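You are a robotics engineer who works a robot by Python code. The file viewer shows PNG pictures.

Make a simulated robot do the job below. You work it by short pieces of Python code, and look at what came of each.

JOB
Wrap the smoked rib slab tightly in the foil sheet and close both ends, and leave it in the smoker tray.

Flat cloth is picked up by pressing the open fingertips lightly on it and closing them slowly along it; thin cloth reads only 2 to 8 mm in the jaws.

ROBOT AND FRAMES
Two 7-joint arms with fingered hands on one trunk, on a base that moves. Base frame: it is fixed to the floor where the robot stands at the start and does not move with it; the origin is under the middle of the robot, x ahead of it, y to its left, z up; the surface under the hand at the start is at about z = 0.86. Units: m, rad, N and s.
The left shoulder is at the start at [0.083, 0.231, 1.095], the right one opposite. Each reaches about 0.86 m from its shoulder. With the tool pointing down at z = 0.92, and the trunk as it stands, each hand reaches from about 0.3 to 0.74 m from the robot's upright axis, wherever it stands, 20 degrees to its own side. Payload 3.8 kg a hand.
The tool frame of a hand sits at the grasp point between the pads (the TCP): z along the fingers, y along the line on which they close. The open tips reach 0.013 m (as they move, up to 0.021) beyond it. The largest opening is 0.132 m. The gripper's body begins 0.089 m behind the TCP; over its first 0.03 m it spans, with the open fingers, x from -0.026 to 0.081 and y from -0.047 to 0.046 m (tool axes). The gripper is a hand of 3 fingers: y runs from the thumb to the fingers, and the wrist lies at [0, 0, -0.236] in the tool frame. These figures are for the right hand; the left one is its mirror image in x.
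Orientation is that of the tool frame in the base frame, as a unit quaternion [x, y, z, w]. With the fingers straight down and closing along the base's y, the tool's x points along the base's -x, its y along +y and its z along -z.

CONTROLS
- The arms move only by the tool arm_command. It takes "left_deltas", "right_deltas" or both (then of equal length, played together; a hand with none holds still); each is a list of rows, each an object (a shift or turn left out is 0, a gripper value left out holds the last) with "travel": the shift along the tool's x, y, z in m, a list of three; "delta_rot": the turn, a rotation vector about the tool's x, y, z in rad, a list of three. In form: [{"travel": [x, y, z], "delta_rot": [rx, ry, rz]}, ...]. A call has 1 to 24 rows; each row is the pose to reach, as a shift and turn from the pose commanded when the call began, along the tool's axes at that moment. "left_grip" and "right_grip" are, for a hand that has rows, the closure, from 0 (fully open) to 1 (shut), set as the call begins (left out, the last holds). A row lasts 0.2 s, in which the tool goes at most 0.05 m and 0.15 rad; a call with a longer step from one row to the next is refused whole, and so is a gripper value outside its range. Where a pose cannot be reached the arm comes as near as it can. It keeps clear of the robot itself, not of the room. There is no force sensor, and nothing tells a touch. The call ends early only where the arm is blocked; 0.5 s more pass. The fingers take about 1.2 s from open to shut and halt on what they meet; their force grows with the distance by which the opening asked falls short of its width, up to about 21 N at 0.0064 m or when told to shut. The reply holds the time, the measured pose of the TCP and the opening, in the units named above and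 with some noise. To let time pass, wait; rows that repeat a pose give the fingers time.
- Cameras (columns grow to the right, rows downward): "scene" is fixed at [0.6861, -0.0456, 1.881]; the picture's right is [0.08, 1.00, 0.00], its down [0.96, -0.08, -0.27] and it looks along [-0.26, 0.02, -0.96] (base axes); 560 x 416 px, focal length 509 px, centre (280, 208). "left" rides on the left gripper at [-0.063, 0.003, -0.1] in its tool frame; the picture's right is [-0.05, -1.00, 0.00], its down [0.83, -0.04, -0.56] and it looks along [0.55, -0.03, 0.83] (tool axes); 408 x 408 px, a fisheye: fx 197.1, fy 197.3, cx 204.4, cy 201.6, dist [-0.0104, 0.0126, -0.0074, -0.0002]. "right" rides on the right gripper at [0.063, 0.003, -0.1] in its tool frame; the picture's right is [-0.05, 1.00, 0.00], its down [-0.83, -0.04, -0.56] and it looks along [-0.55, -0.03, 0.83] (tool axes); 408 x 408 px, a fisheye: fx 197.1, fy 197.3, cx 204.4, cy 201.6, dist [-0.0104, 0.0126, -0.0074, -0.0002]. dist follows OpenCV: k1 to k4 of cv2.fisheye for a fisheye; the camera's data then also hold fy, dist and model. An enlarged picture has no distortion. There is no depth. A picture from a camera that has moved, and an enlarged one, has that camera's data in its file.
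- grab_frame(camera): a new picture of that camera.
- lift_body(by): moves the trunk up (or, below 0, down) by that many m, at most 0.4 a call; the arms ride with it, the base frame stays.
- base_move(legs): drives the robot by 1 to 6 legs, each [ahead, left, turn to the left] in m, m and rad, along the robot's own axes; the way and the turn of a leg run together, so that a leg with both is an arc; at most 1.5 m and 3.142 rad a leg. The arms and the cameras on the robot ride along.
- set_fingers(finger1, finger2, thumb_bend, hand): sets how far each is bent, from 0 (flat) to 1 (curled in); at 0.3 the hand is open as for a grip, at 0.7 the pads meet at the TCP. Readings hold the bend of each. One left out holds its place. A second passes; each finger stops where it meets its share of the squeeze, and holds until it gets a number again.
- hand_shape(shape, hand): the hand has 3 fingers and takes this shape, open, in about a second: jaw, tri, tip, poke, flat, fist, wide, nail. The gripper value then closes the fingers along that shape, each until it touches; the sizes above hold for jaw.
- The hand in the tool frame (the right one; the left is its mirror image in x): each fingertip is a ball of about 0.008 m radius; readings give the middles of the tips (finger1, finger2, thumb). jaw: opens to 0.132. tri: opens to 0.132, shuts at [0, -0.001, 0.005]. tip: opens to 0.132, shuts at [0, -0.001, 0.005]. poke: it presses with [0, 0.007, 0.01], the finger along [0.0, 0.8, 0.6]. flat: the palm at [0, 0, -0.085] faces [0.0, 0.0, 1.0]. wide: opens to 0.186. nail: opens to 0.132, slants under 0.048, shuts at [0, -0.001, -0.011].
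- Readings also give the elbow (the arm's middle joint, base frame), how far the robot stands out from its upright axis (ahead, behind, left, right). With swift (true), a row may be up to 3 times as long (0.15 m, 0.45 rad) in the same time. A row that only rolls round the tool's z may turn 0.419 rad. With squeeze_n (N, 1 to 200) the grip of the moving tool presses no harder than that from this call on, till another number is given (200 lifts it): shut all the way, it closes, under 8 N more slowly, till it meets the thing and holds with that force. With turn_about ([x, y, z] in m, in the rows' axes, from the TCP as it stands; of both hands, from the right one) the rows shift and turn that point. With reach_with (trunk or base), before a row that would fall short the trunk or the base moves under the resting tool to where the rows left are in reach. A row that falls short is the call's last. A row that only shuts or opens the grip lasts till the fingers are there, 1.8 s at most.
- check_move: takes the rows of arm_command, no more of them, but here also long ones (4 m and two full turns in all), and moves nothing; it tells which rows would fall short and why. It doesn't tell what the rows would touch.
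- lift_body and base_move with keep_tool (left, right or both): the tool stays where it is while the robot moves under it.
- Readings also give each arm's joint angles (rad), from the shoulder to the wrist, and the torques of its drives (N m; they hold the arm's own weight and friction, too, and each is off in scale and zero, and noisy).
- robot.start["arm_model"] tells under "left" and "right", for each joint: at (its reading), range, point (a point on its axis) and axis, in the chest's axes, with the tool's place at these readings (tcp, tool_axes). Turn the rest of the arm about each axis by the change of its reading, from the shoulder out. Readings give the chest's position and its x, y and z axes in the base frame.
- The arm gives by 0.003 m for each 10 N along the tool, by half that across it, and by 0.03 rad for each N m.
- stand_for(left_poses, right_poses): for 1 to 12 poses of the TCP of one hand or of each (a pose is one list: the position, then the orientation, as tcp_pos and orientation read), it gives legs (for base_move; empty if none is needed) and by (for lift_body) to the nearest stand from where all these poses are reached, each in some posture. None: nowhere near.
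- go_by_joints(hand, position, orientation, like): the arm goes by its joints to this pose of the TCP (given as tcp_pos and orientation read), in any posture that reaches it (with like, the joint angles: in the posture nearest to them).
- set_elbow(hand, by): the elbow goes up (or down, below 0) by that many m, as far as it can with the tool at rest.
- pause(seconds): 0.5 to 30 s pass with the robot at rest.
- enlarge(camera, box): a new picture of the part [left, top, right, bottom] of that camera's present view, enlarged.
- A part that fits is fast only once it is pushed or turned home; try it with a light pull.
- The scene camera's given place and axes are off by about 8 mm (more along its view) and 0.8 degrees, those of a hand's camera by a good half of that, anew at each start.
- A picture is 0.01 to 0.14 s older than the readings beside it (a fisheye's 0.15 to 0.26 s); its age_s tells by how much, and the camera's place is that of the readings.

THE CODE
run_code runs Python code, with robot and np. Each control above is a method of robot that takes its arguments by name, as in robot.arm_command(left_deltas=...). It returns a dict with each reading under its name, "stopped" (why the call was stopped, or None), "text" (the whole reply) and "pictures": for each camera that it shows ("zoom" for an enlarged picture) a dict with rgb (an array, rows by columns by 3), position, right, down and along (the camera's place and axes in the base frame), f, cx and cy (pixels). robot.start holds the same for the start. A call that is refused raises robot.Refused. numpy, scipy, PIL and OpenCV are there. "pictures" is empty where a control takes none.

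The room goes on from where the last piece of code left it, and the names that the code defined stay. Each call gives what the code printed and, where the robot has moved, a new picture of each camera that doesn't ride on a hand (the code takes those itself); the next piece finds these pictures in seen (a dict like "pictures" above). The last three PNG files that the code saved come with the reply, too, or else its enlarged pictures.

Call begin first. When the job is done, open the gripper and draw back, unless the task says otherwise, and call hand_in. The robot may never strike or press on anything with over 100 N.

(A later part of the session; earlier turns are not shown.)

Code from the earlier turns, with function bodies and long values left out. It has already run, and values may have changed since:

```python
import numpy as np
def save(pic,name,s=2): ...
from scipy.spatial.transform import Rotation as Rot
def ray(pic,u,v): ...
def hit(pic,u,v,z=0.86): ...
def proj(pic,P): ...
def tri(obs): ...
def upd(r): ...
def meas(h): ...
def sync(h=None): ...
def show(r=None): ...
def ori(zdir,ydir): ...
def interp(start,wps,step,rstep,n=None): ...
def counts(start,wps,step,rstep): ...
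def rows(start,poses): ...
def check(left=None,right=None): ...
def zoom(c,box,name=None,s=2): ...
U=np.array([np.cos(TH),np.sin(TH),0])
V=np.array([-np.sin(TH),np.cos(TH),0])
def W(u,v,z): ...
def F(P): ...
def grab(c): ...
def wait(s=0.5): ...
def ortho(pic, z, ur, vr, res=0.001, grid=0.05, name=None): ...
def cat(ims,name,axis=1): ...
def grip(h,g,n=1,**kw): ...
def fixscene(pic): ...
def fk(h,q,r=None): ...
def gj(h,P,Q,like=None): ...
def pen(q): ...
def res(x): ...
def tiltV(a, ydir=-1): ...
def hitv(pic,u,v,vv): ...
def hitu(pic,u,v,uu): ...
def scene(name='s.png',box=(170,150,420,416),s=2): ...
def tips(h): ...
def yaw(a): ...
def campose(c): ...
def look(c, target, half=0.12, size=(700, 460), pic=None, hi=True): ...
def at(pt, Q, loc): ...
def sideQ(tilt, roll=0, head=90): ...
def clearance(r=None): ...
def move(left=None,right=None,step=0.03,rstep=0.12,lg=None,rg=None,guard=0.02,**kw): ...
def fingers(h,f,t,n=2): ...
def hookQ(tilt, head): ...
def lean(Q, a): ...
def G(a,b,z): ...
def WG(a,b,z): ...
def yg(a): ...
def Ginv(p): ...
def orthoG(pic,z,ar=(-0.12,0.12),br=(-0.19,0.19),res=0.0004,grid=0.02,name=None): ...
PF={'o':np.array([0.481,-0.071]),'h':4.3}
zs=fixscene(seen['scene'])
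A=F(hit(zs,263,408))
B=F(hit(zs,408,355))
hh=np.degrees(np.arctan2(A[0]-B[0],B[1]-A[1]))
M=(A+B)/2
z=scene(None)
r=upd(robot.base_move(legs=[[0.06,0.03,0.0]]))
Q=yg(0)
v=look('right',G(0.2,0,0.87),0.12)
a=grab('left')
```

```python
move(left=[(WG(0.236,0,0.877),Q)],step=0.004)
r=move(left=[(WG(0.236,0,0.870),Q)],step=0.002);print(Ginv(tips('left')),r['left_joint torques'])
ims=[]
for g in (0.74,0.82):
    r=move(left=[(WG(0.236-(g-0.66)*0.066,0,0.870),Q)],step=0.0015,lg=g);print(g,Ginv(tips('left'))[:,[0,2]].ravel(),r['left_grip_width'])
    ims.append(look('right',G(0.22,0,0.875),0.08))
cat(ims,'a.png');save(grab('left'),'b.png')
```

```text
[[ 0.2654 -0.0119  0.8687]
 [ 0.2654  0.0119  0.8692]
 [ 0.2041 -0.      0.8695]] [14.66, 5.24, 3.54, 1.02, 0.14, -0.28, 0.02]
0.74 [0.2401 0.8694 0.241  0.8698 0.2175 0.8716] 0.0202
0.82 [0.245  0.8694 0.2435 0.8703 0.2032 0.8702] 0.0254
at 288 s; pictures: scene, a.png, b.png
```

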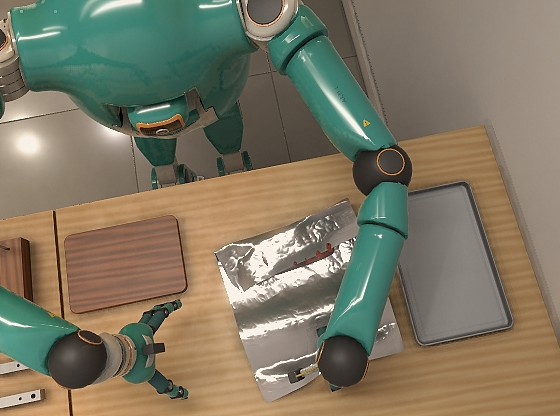

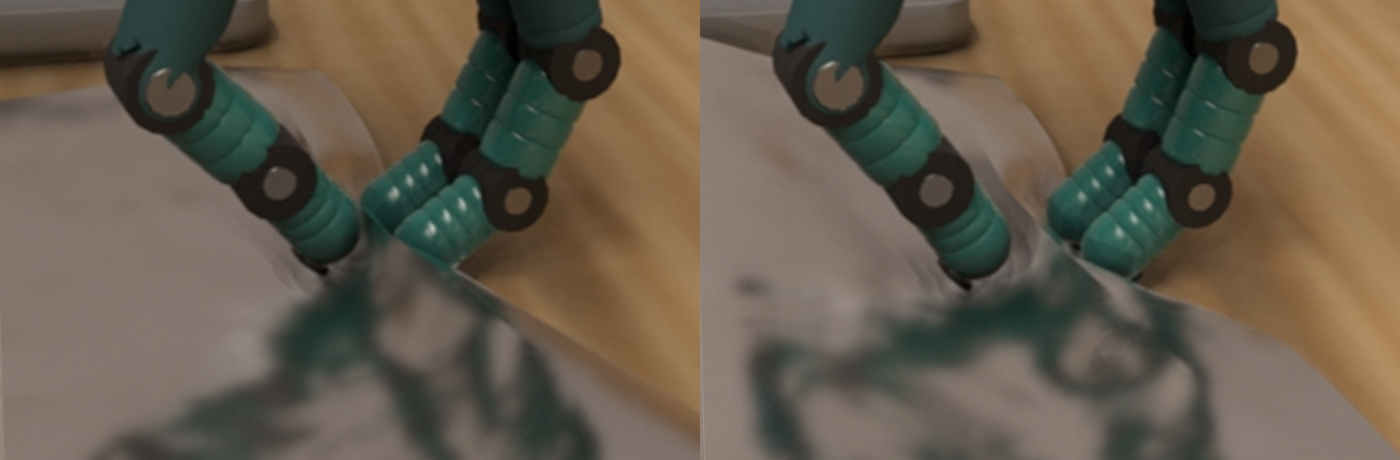

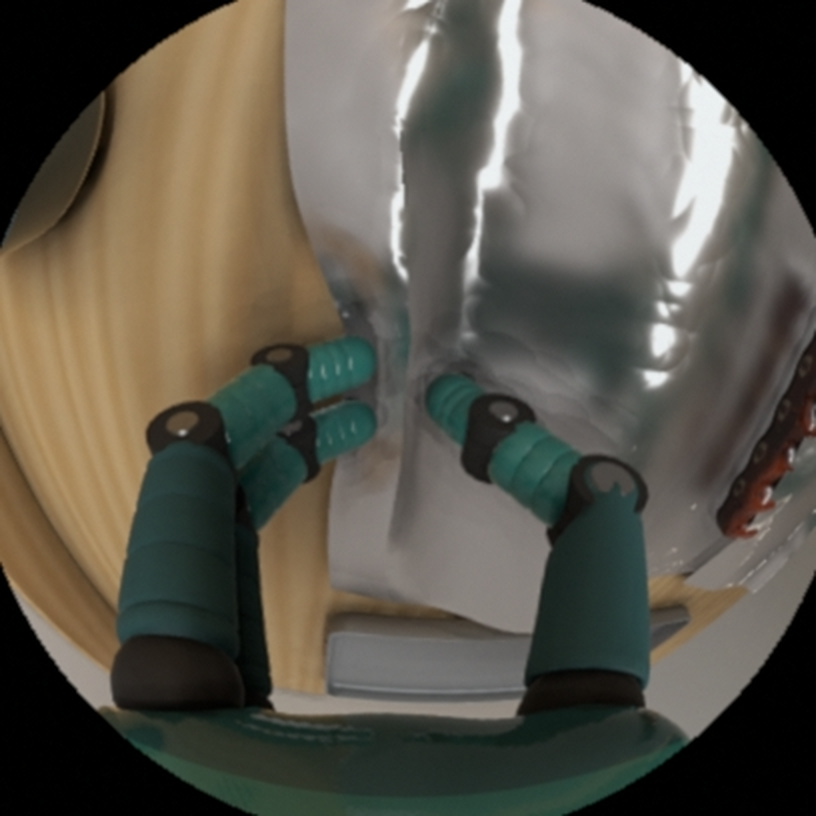

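```python
r=grip('left',1.0,6);print(Ginv(tips('left'))[:,[0,2]].ravel(),r['left_grip_width'],r['left_bend'])
v0=look('right',G(0.2,0,0.885),0.12)
r=move(left=[(WG(0.222,0,0.88),Q),(WG(0.215,0,0.90),Q)],step=0.004);print(r['left_grip_width'])
v1=look('right',G(0.2,0,0.885),0.12)
cat([v0,v1],'a.png');save(grab('left'),'b.png');scene()
```

```text
[0.2297 0.8668 0.2283 0.8678 0.2186 0.869 ] 0.0051 [0.71, 0.71, 0.7]
0.0035
at 292 s; pictures: scene, a.png, b.png, s.png
```

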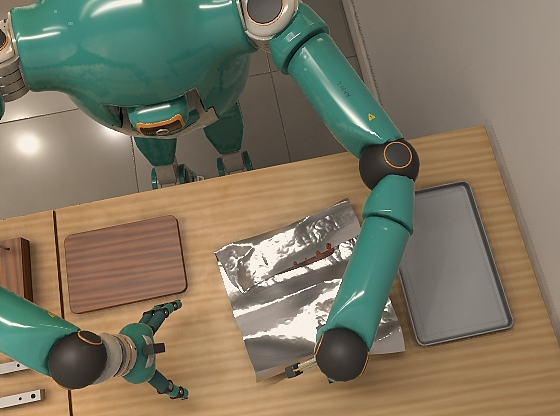

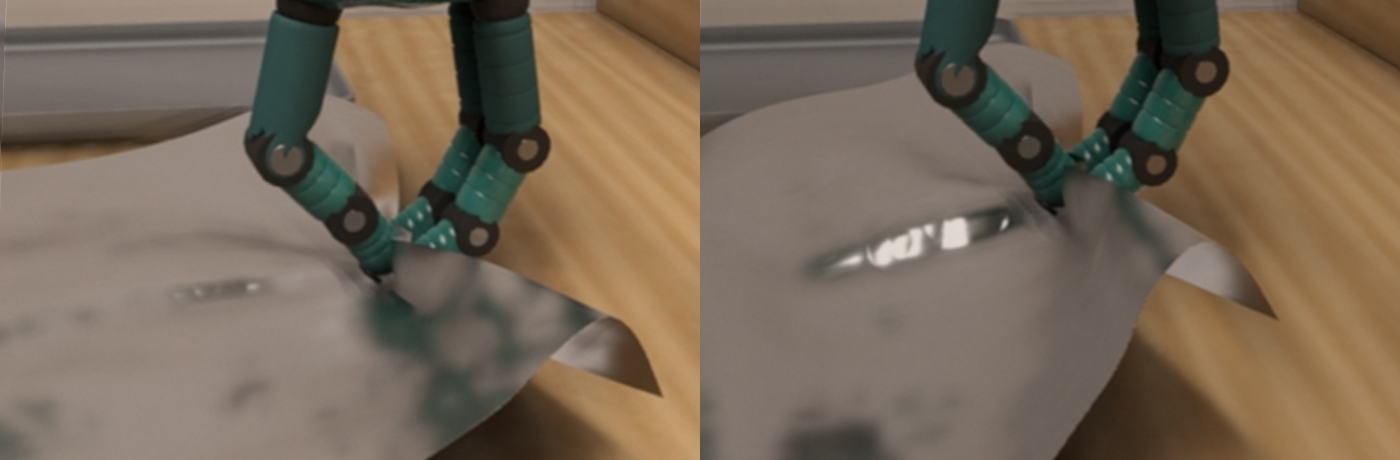

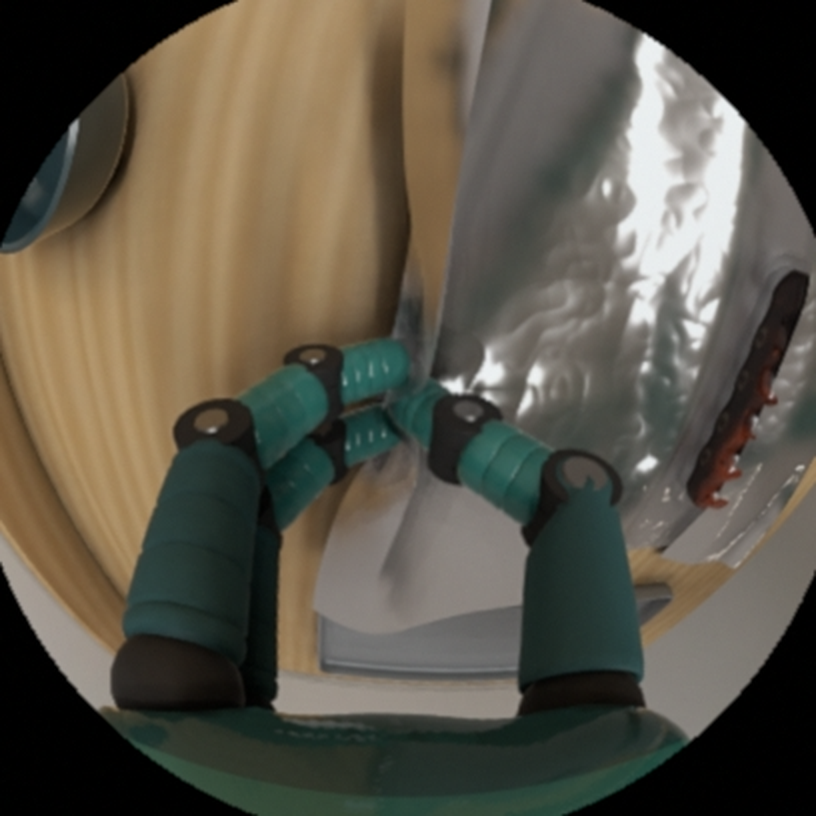

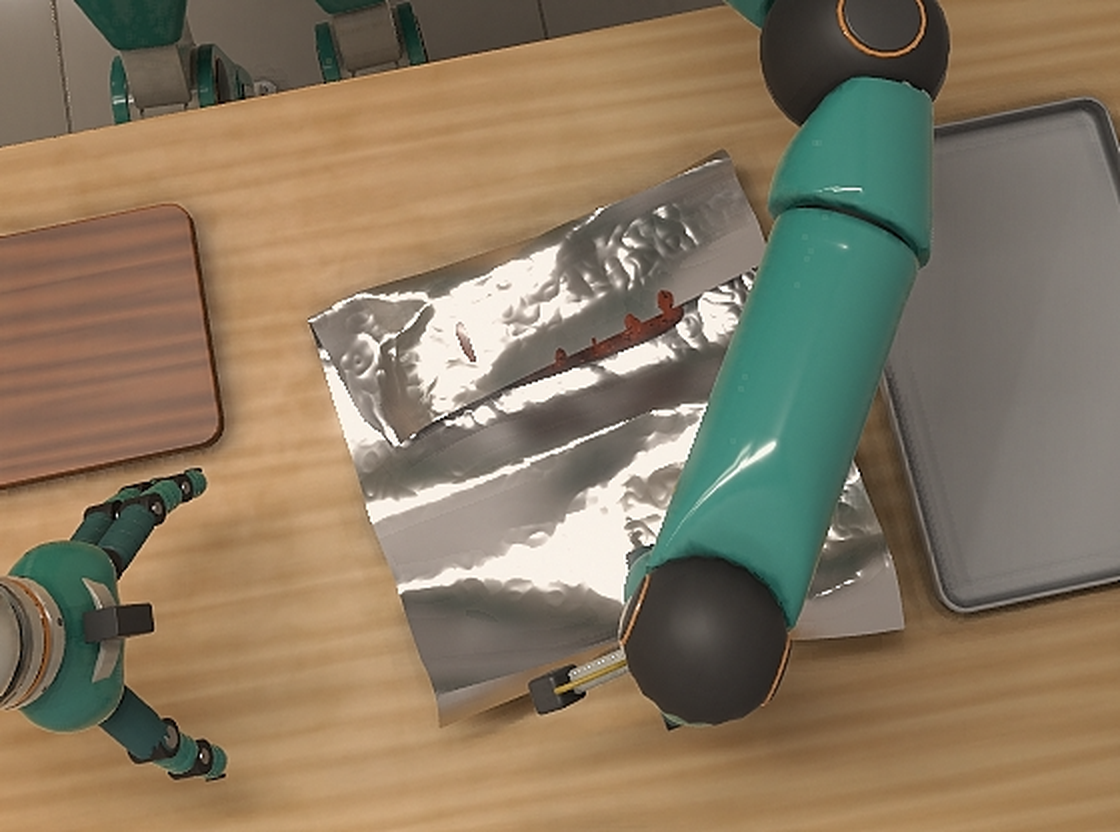

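```python
move(right=[(W(0.55,-0.36,0.99),tiltV(20))]);print(clearance())
def arc(c,r,a0,a1,n): return [(c[0]+r*np.cos(t),c[1]+r*np.sin(t)) for t in np.radians(np.linspace(a0,a1,n))]
move(left=[(WG(a,0,z+0.004),Q) for a,z in arc((0.043,0.862),0.174,20,50,4)],step=0.012)
v0=look('right',G(0.08,0,0.93),0.2)
r=move(left=[(WG(a,0,z+0.004),Q) for a,z in arc((0.043,0.862),0.174,60,90,4)],step=0.012);print(r['left_grip_width'],clearance())
v1=look('right',G(0.08,0,0.93),0.2)
cat([v0,v1],'a.png');save(grab('left'),'b.png');scene()
```

```text
{'left': 0.2358067693825754, 'right': 0.1427330542594578}
0.0035 {'left': 0.15343836204157435, 'right': 0.14656613810839889}
at 299 s; pictures: scene, a.png, b.png, s.png
```

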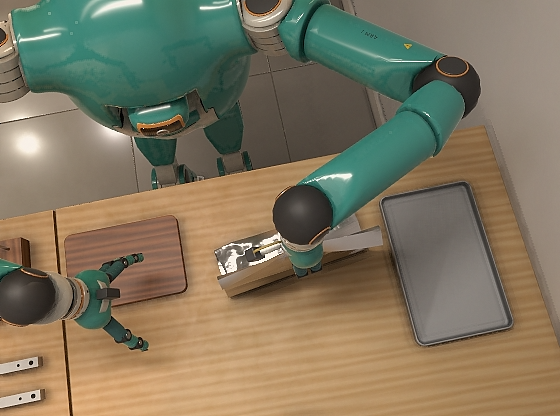

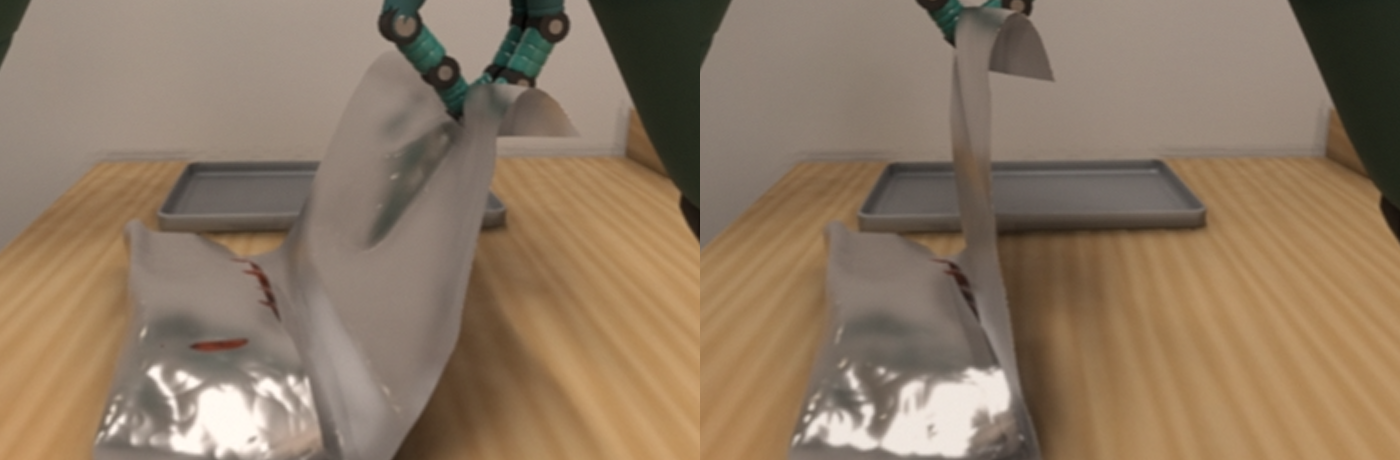

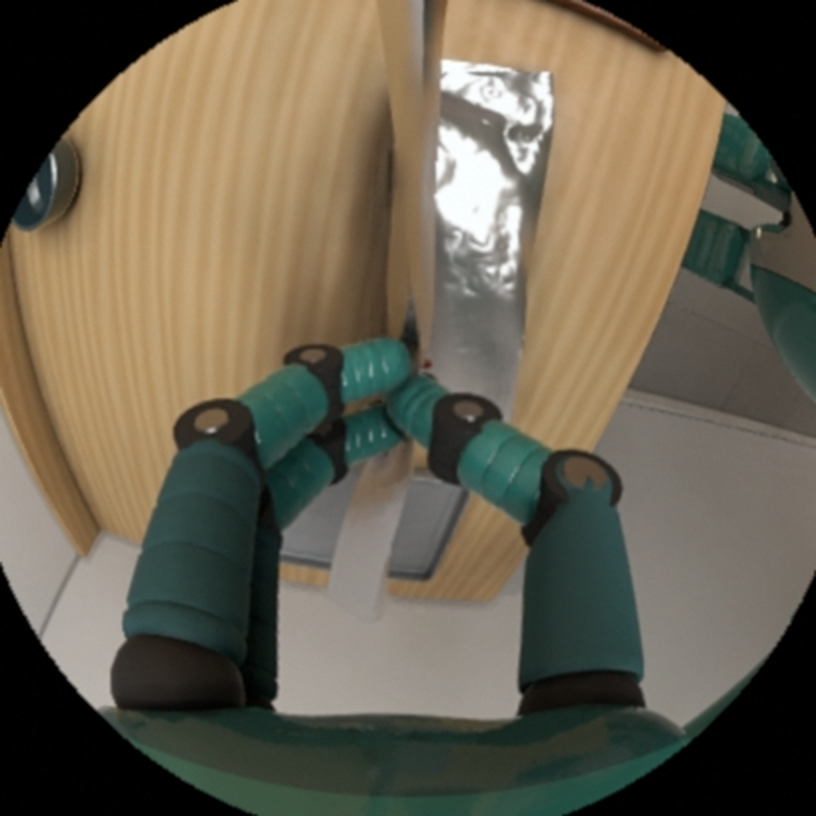

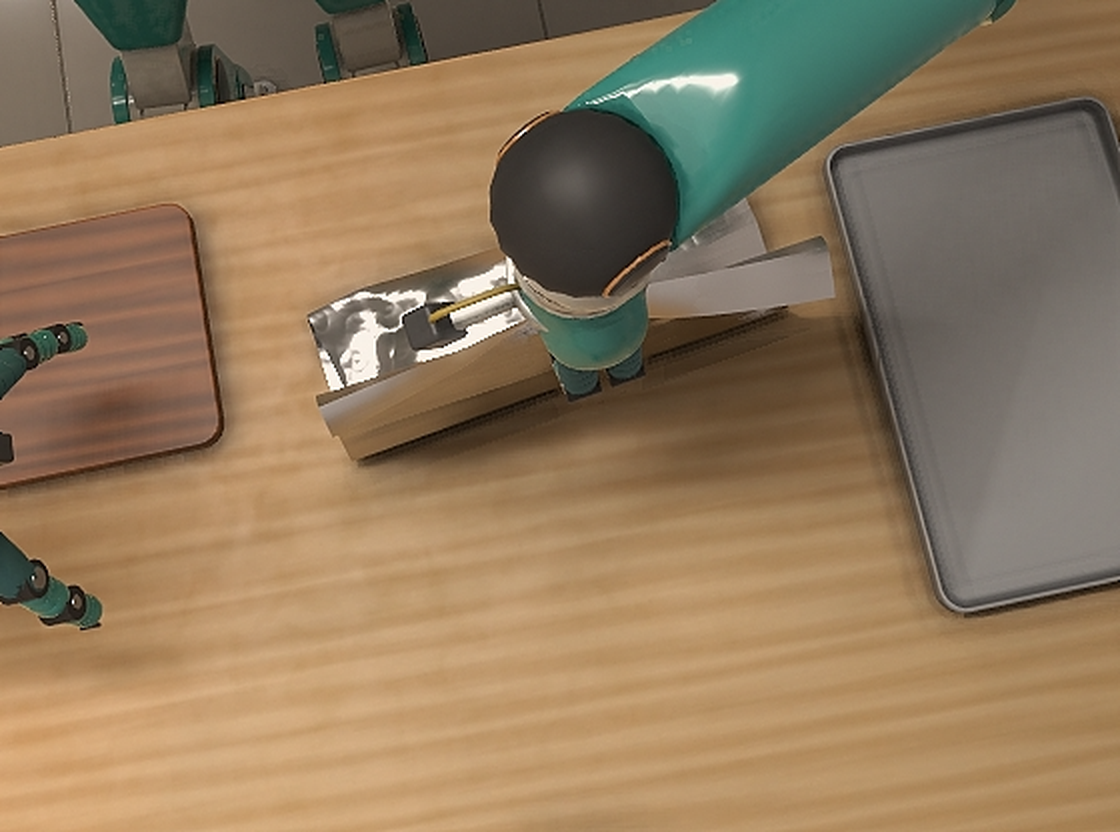

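```python
r=upd(robot.base_move(legs=[[-0.06,0.0,0.0]],keep_tool='left'));sync('right');print(clearance(),r['stopped'],Ginv(F(r['left_tcp_pos'])))
sync('left')
move(left=[(WG(a,0,z+0.004),Q) for a,z in arc((0.036,0.886),0.152,95,135,5)],step=0.012)
v0=look('right',G(0.0,0,0.92),0.16)
r=move(left=[(WG(a,0,z+0.004),Q) for a,z in arc((0.036,0.886),0.152,142,165,4)],step=0.01);print(r['left_grip_width'],clearance())
v1=look('right',G(-0.02,0,0.90),0.16)
cat([v0,v1],'a.png');save(grab('left'),'b.png');scene()
```

```text
{'left': 0.1807556020990177, 'right': 0.15697393985947278} None [0.0436 0.0004 1.0416]
0.0035 {'left': 0.12897076345389863, 'right': 0.1566441010558992}
at 307 s; pictures: scene, a.png, b.png, s.png
```

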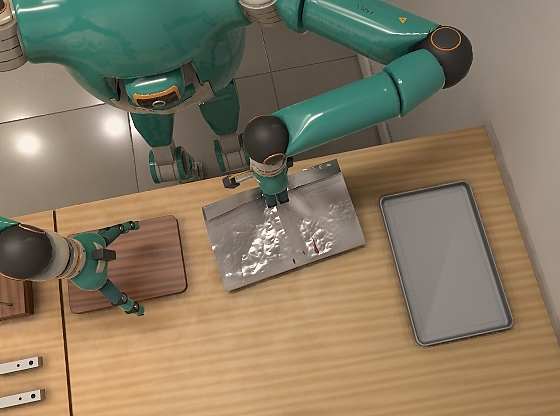

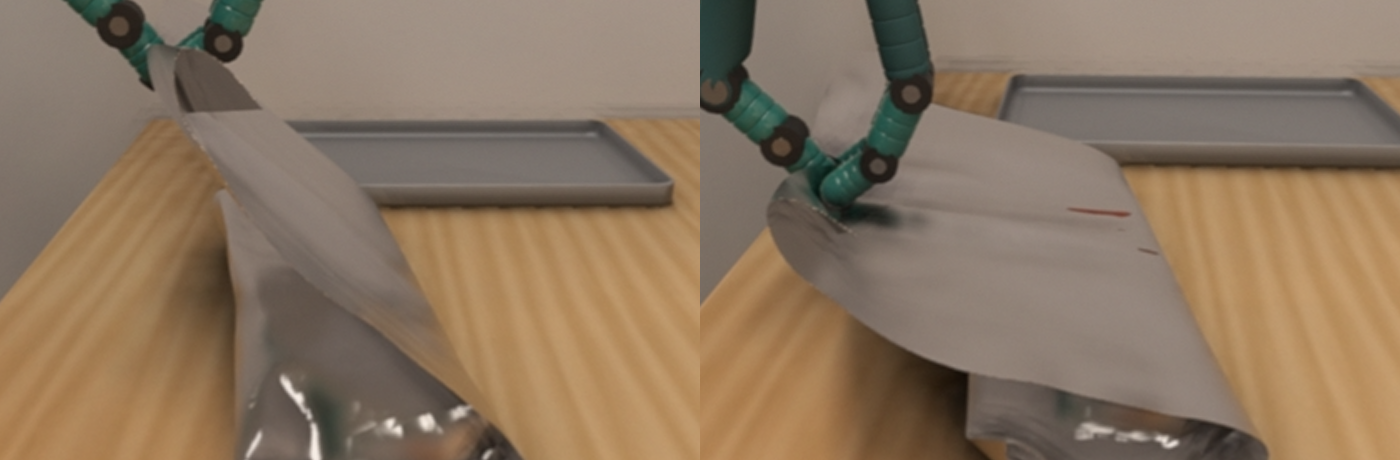

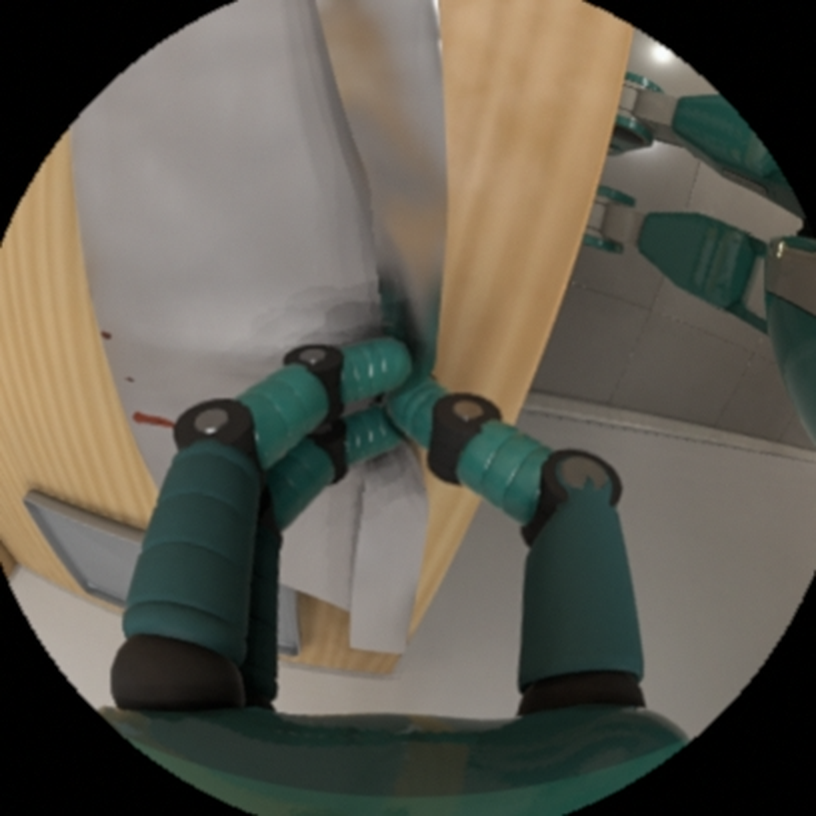

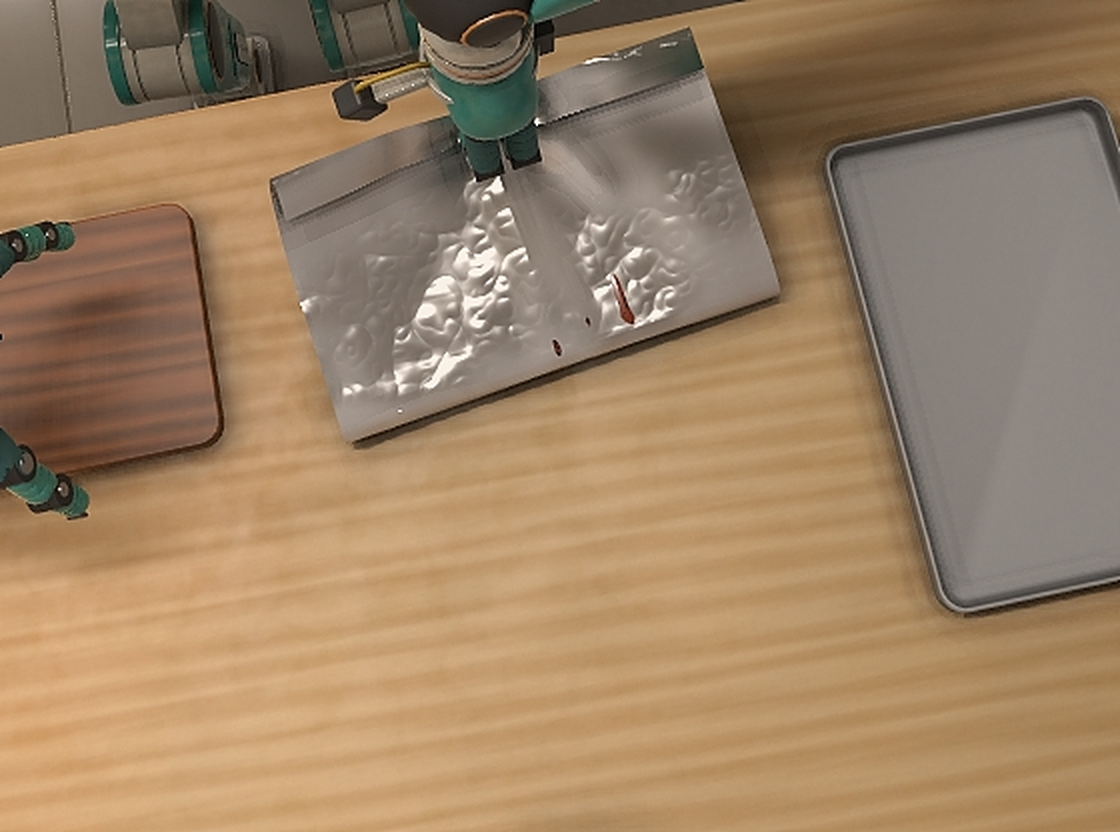

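```python
r=move(left=[(WG(-0.116,0,0.90),Q),(WG(-0.114,0,0.885),Q),(WG(-0.110,0,0.877),Q)],step=0.006);print(r['left_grip_width'],clearance())
v0=look('right',G(-0.03,-0.1,0.88),0.12)
r=grip('left',0.7,4)
move(left=[(WG(-0.110,0,0.93),Q),(W(0.42,0.02,0.99),yaw(70)),(W(0.45,0.10,0.98),yaw(140)),(W(0.44,0.11,0.95),tiltV(-18))],step=0.02);print(clearance())
v1=look('right',G(-0.03,-0.1,0.88),0.12);v2=look('left',G(-0.03,0.1,0.88),0.12)
cat([v0,v1],'a.png');save(v2,'b.png',1)
z=scene(None);orthoG(z,0.875,(-0.16,0.1),res=0.0004,name='c.png')
```

```text
0.0035 {'left': 0.12891624839357477, 'right': 0.15667527580860013}
{'left': 0.05835881534351128, 'right': 0.15727907147577241}
at 320 s; pictures: scene, a.png, b.png, c.png
```

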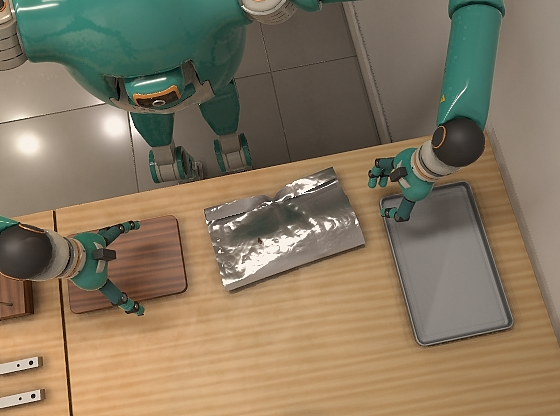

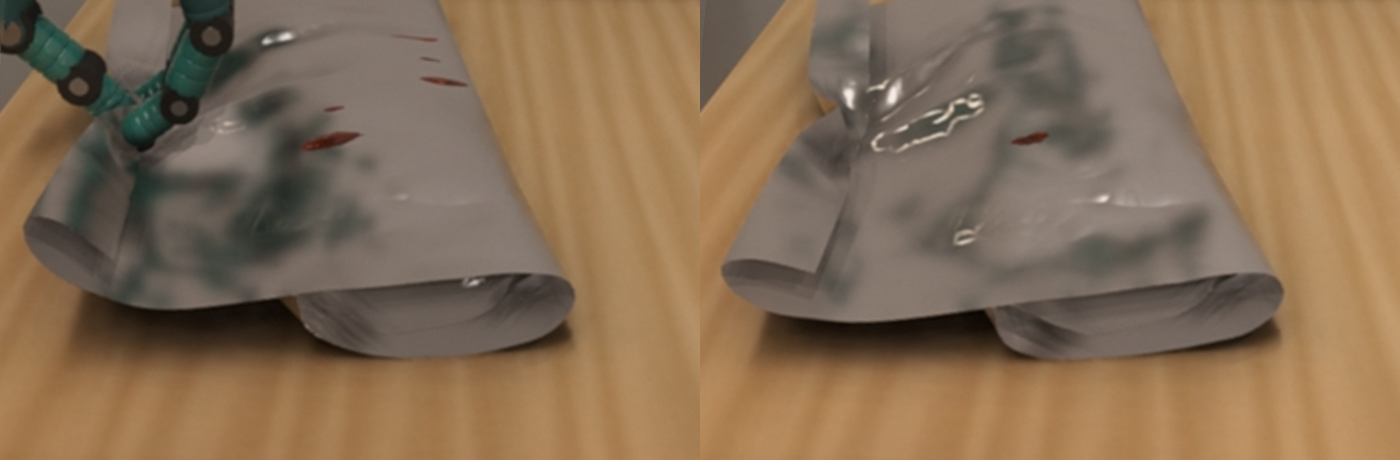

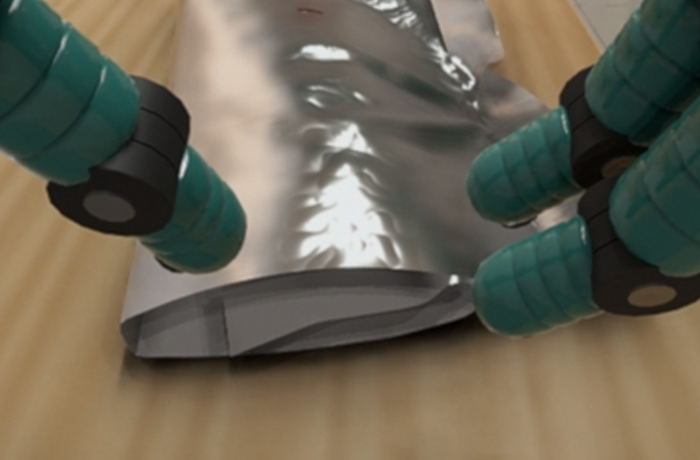

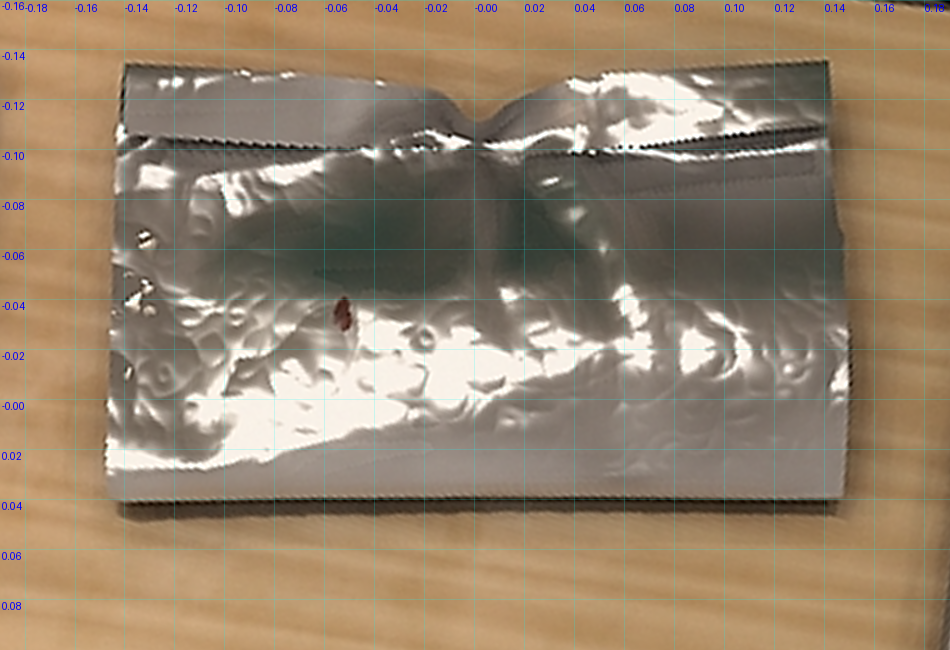

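```python
grip('left',0,2)
Q=yg(180)
move(right=[(W(0.50,-0.22,1.0),yaw(180)),(WG(0.003,0.003,0.94),Q)],rg=0.15);print(clearance())
move(right=[(WG(0.003,0.003,0.905),Q)],step=0.01)
r=move(right=[(WG(0.003,0.003,0.880),Q)],step=0.003);print(Ginv(tips('right')),r['right_joint torques'])
v0=look('left',G(-0.03,0.08,0.88),0.13)
r=move(right=[(WG(-0.002,0.003,0.880),Q)]*5,rg=1.0,squeeze_n=15);print(Ginv(tips('right')),r['right_grip_width'])
v1=look('left',G(-0.03,0.08,0.88),0.13)
cat([v0,v1],'a.png');save(grab('right'),'b.png');scene()
```

```text
{'left': 0.058458585746373026, 'right': 0.2136972994062783}
[[-0.0608 -0.0097  0.8769]
 [-0.0609  0.0151  0.8775]
 [ 0.0685  0.0024  0.8783]] [16.21, 9.21, 4.66, -2.03, -0.11, -0.04, -0.05]
[[-0.0478 -0.0107  0.876 ]
 [-0.0485  0.0144  0.8764]
 [ 0.051   0.002   0.8759]] 0.0813
at 331 s; pictures: scene, a.png, b.png, s.png
```

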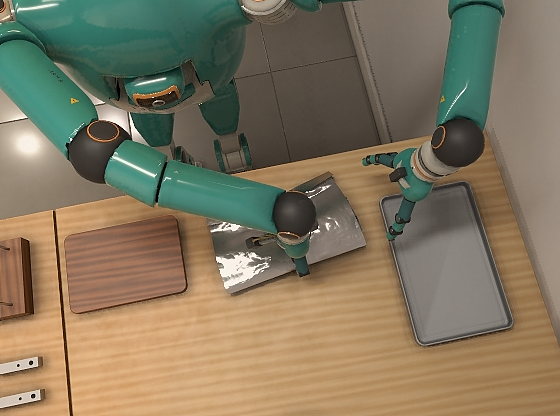

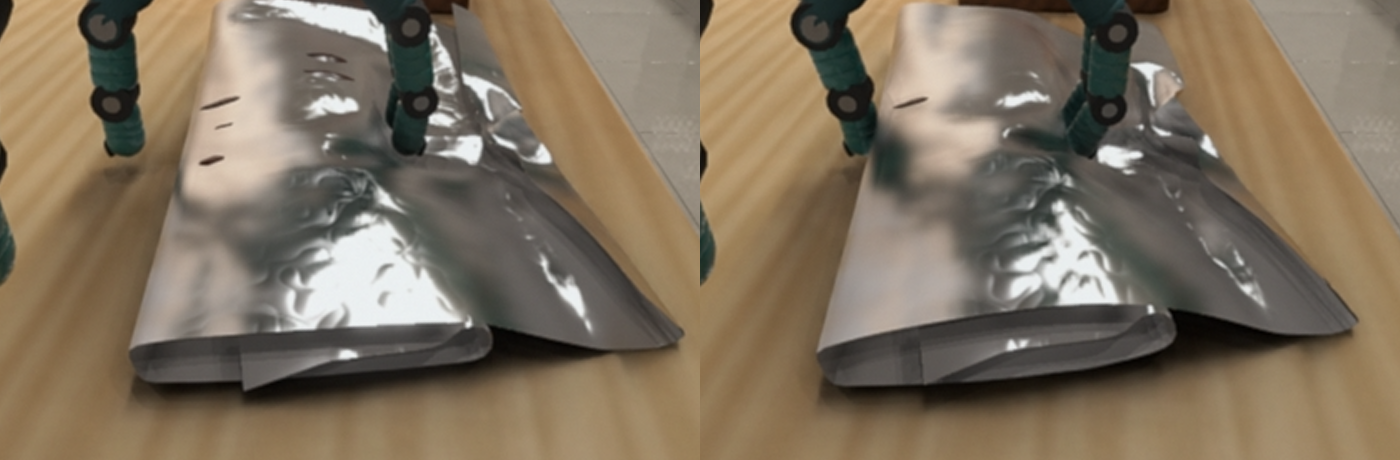

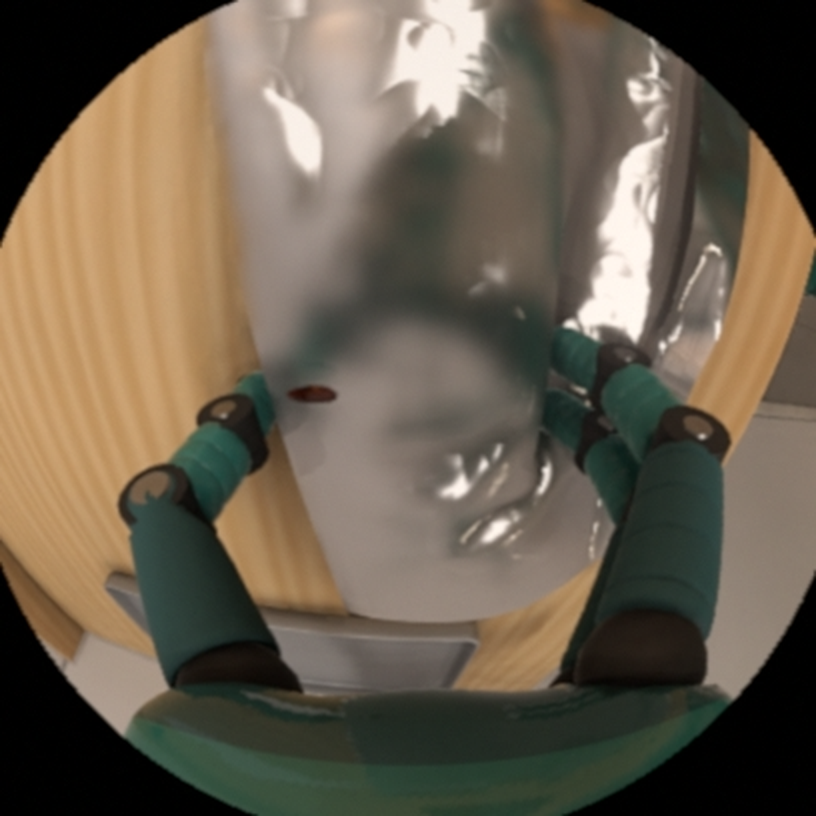

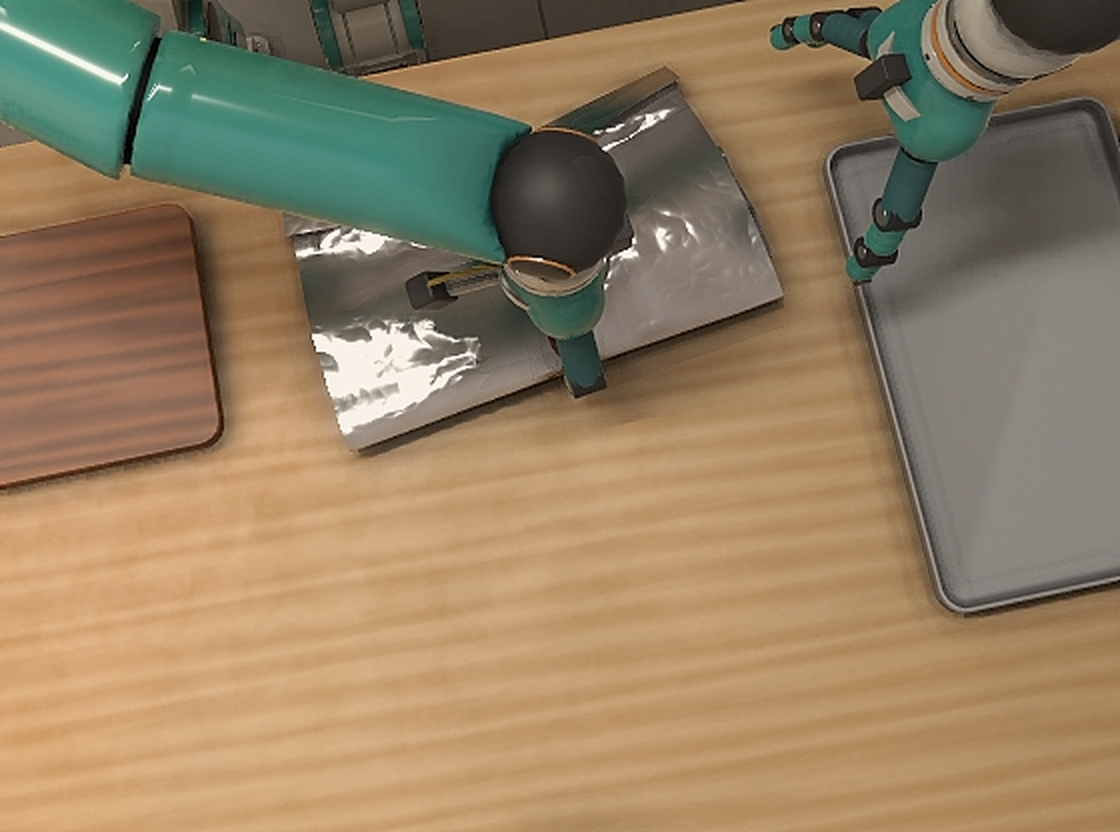

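```python
r=move(right=[(WG(-0.002,0.003,0.91),Q)],step=0.005);print(r['right_grip_width'])
v0=look('left',G(-0.03,0.08,0.90),0.15)
r=move(right=[(WG(0.02,-0.01,0.96),Q)],step=0.008);print(r['right_grip_width'])
v1=look('left',G(-0.0,0.08,0.93),0.15)
cat([v0,v1],'a.png');save(grab('right'),'b.png')
```

```text
0.0783
0.0783
at 335 s; pictures: scene, a.png, b.png
```

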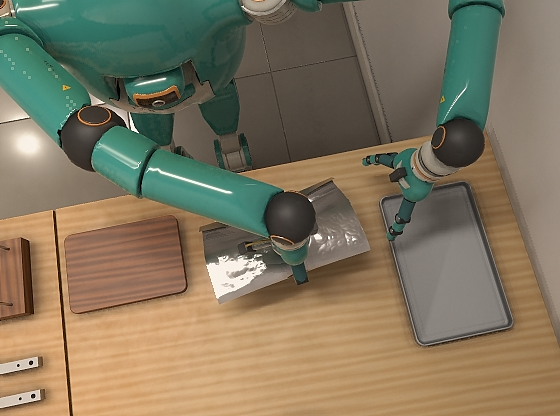

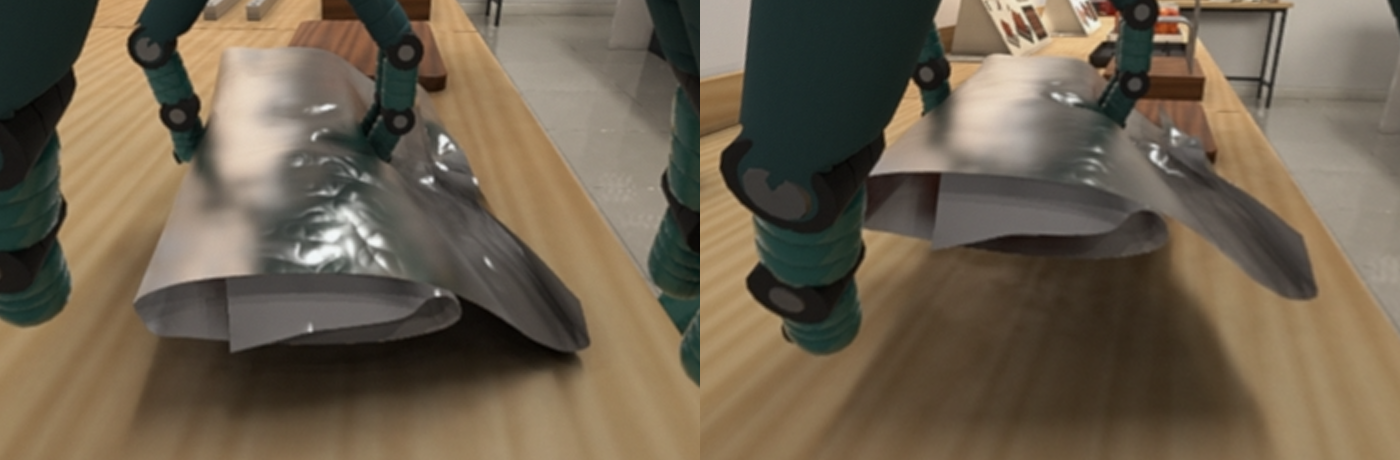

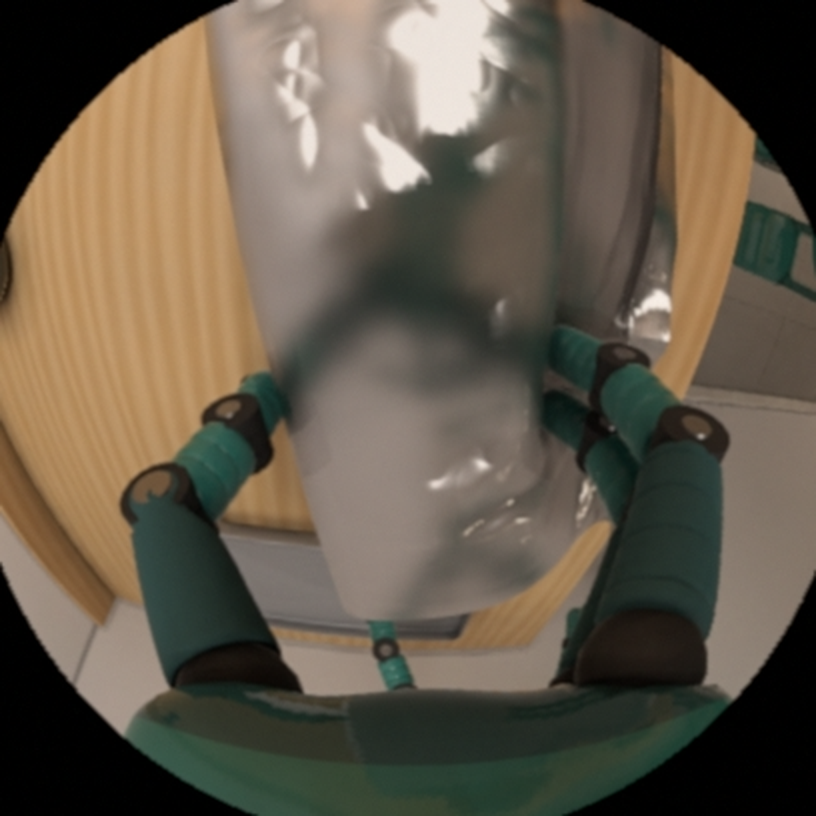

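```python
def tiltG(t,base=None): # hand top toward -a by t deg
    h=np.radians(PF['h']);Bv=-U*np.sin(h)+V*np.cos(h)
    return Rot.from_rotvec(-Bv*np.radians(t))*(base if base is not None else yg(180))
print(F(tiltG(60).as_matrix().T))
print(check(right=[(WG(0.13,-0.03,1.0),tiltG(20)),(WG(0.15,-0.03,1.0),tiltG(60)),(WG(0.12,-0.03,0.93),tiltG(55)),(WG(0.06,-0.03,0.885),tiltG(0))]))
move(left=[(W(0.56,0.14,0.95),tiltV(-25))]);print(clearance())
r=move(right=[(WG(0.13,-0.03,1.0),tiltG(20)),(WG(0.15,-0.03,1.0),tiltG(60))],step=0.012,rstep=0.06);print(r['right_grip_width'],clearance(),Ginv(tips('right')))
v1=look('left',G(0.13,0.08,0.93),0.15,size=(700,600));save(v1,'a.png',1);save(grab('right'),'b.png')
```

```text
[[ 0.1354 -0.9908  0.    ]
 [-0.4954 -0.0677 -0.866 ]
 [ 0.8581  0.1172 -0.5   ]]
every row is in reach
right fingertips at the last pose, as now bent (base frame): [[0.516, -0.06, 0.88], [0.509, -0.037, 0.88], [0.607, -0.024, 0.881]]
{'left': 0.09745118453637652, 'right': 0.2148136532060818}
0.0 {'left': 0.09689374068764661, 'right': 0.23922273915814163} [[ 0.1528 -0.0431  0.9943]
 [ 0.154  -0.019   0.9939]
 [ 0.1537 -0.0318  0.9997]]
at 346 s; pictures: scene, a.png, b.png
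```

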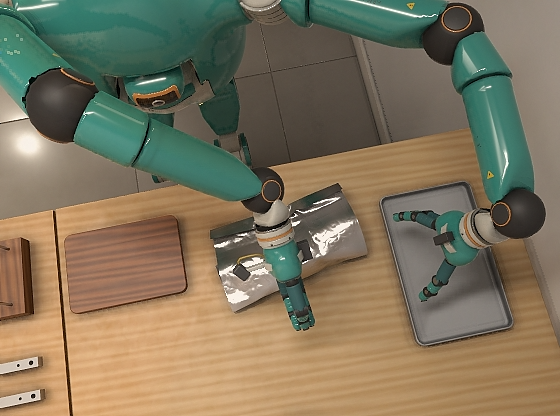

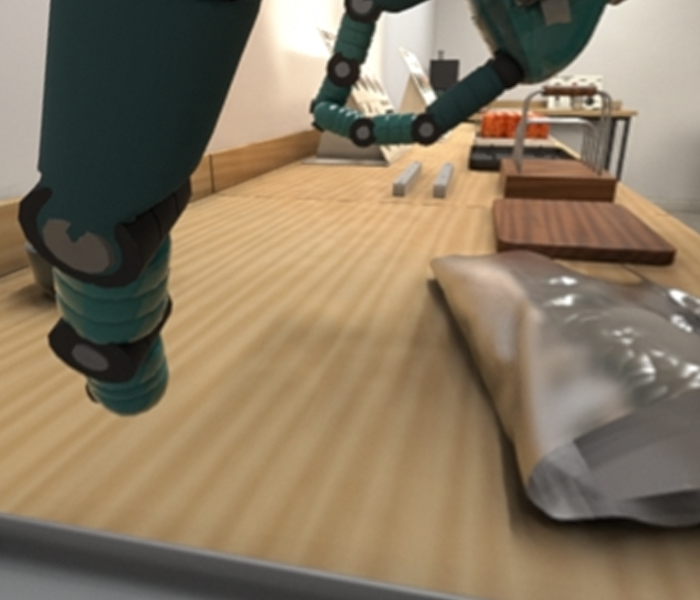

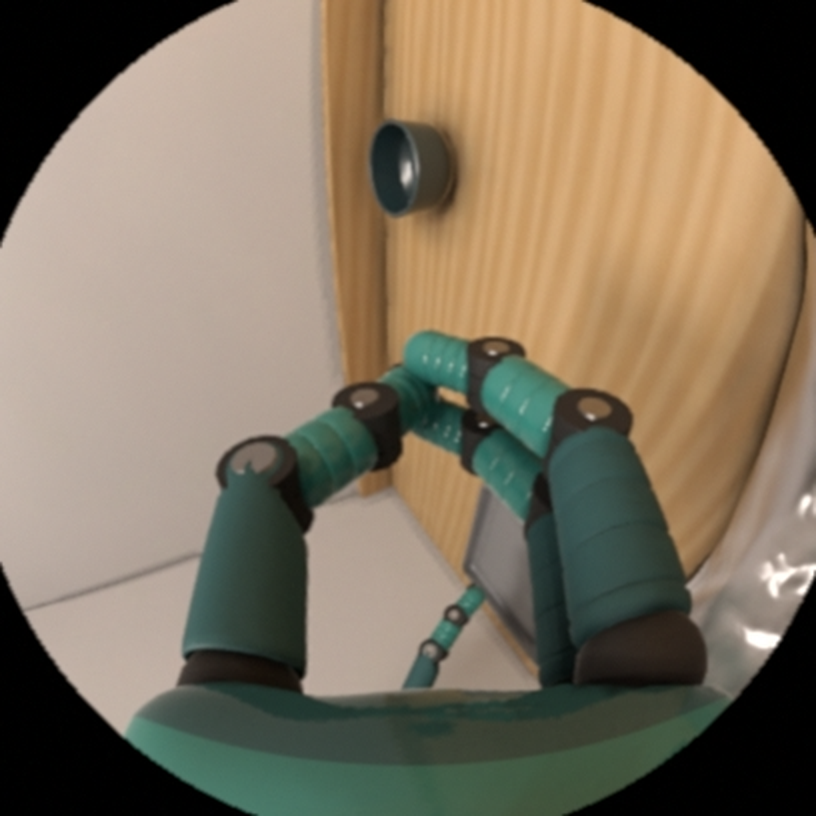

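```python
move(right=[(W(0.55,-0.22,1.02),tiltG(20)),(W(0.50,-0.33,0.96),tiltV(20))],rg=0.0,squeeze_n=200);print(clearance())
move(left=[(W(0.49,0.13,0.95),tiltV(-22))]);print(clearance())
v1=look('right',G(0.01,-0.1,0.88),0.12);v2=look('left',G(0.01,0.1,0.88),0.12)
cat([v1,v2],'a.png')
z=scene(None);orthoG(z,0.875,(-0.14,0.14),res=0.0004,name='c.png')
```

```text
{'left': 0.09723633408859086, 'right': 0.1490073436685844}
{'left': 0.0660736520917159, 'right': 0.14912698333908497}
at 353 s; pictures: scene, a.png, c.png
```

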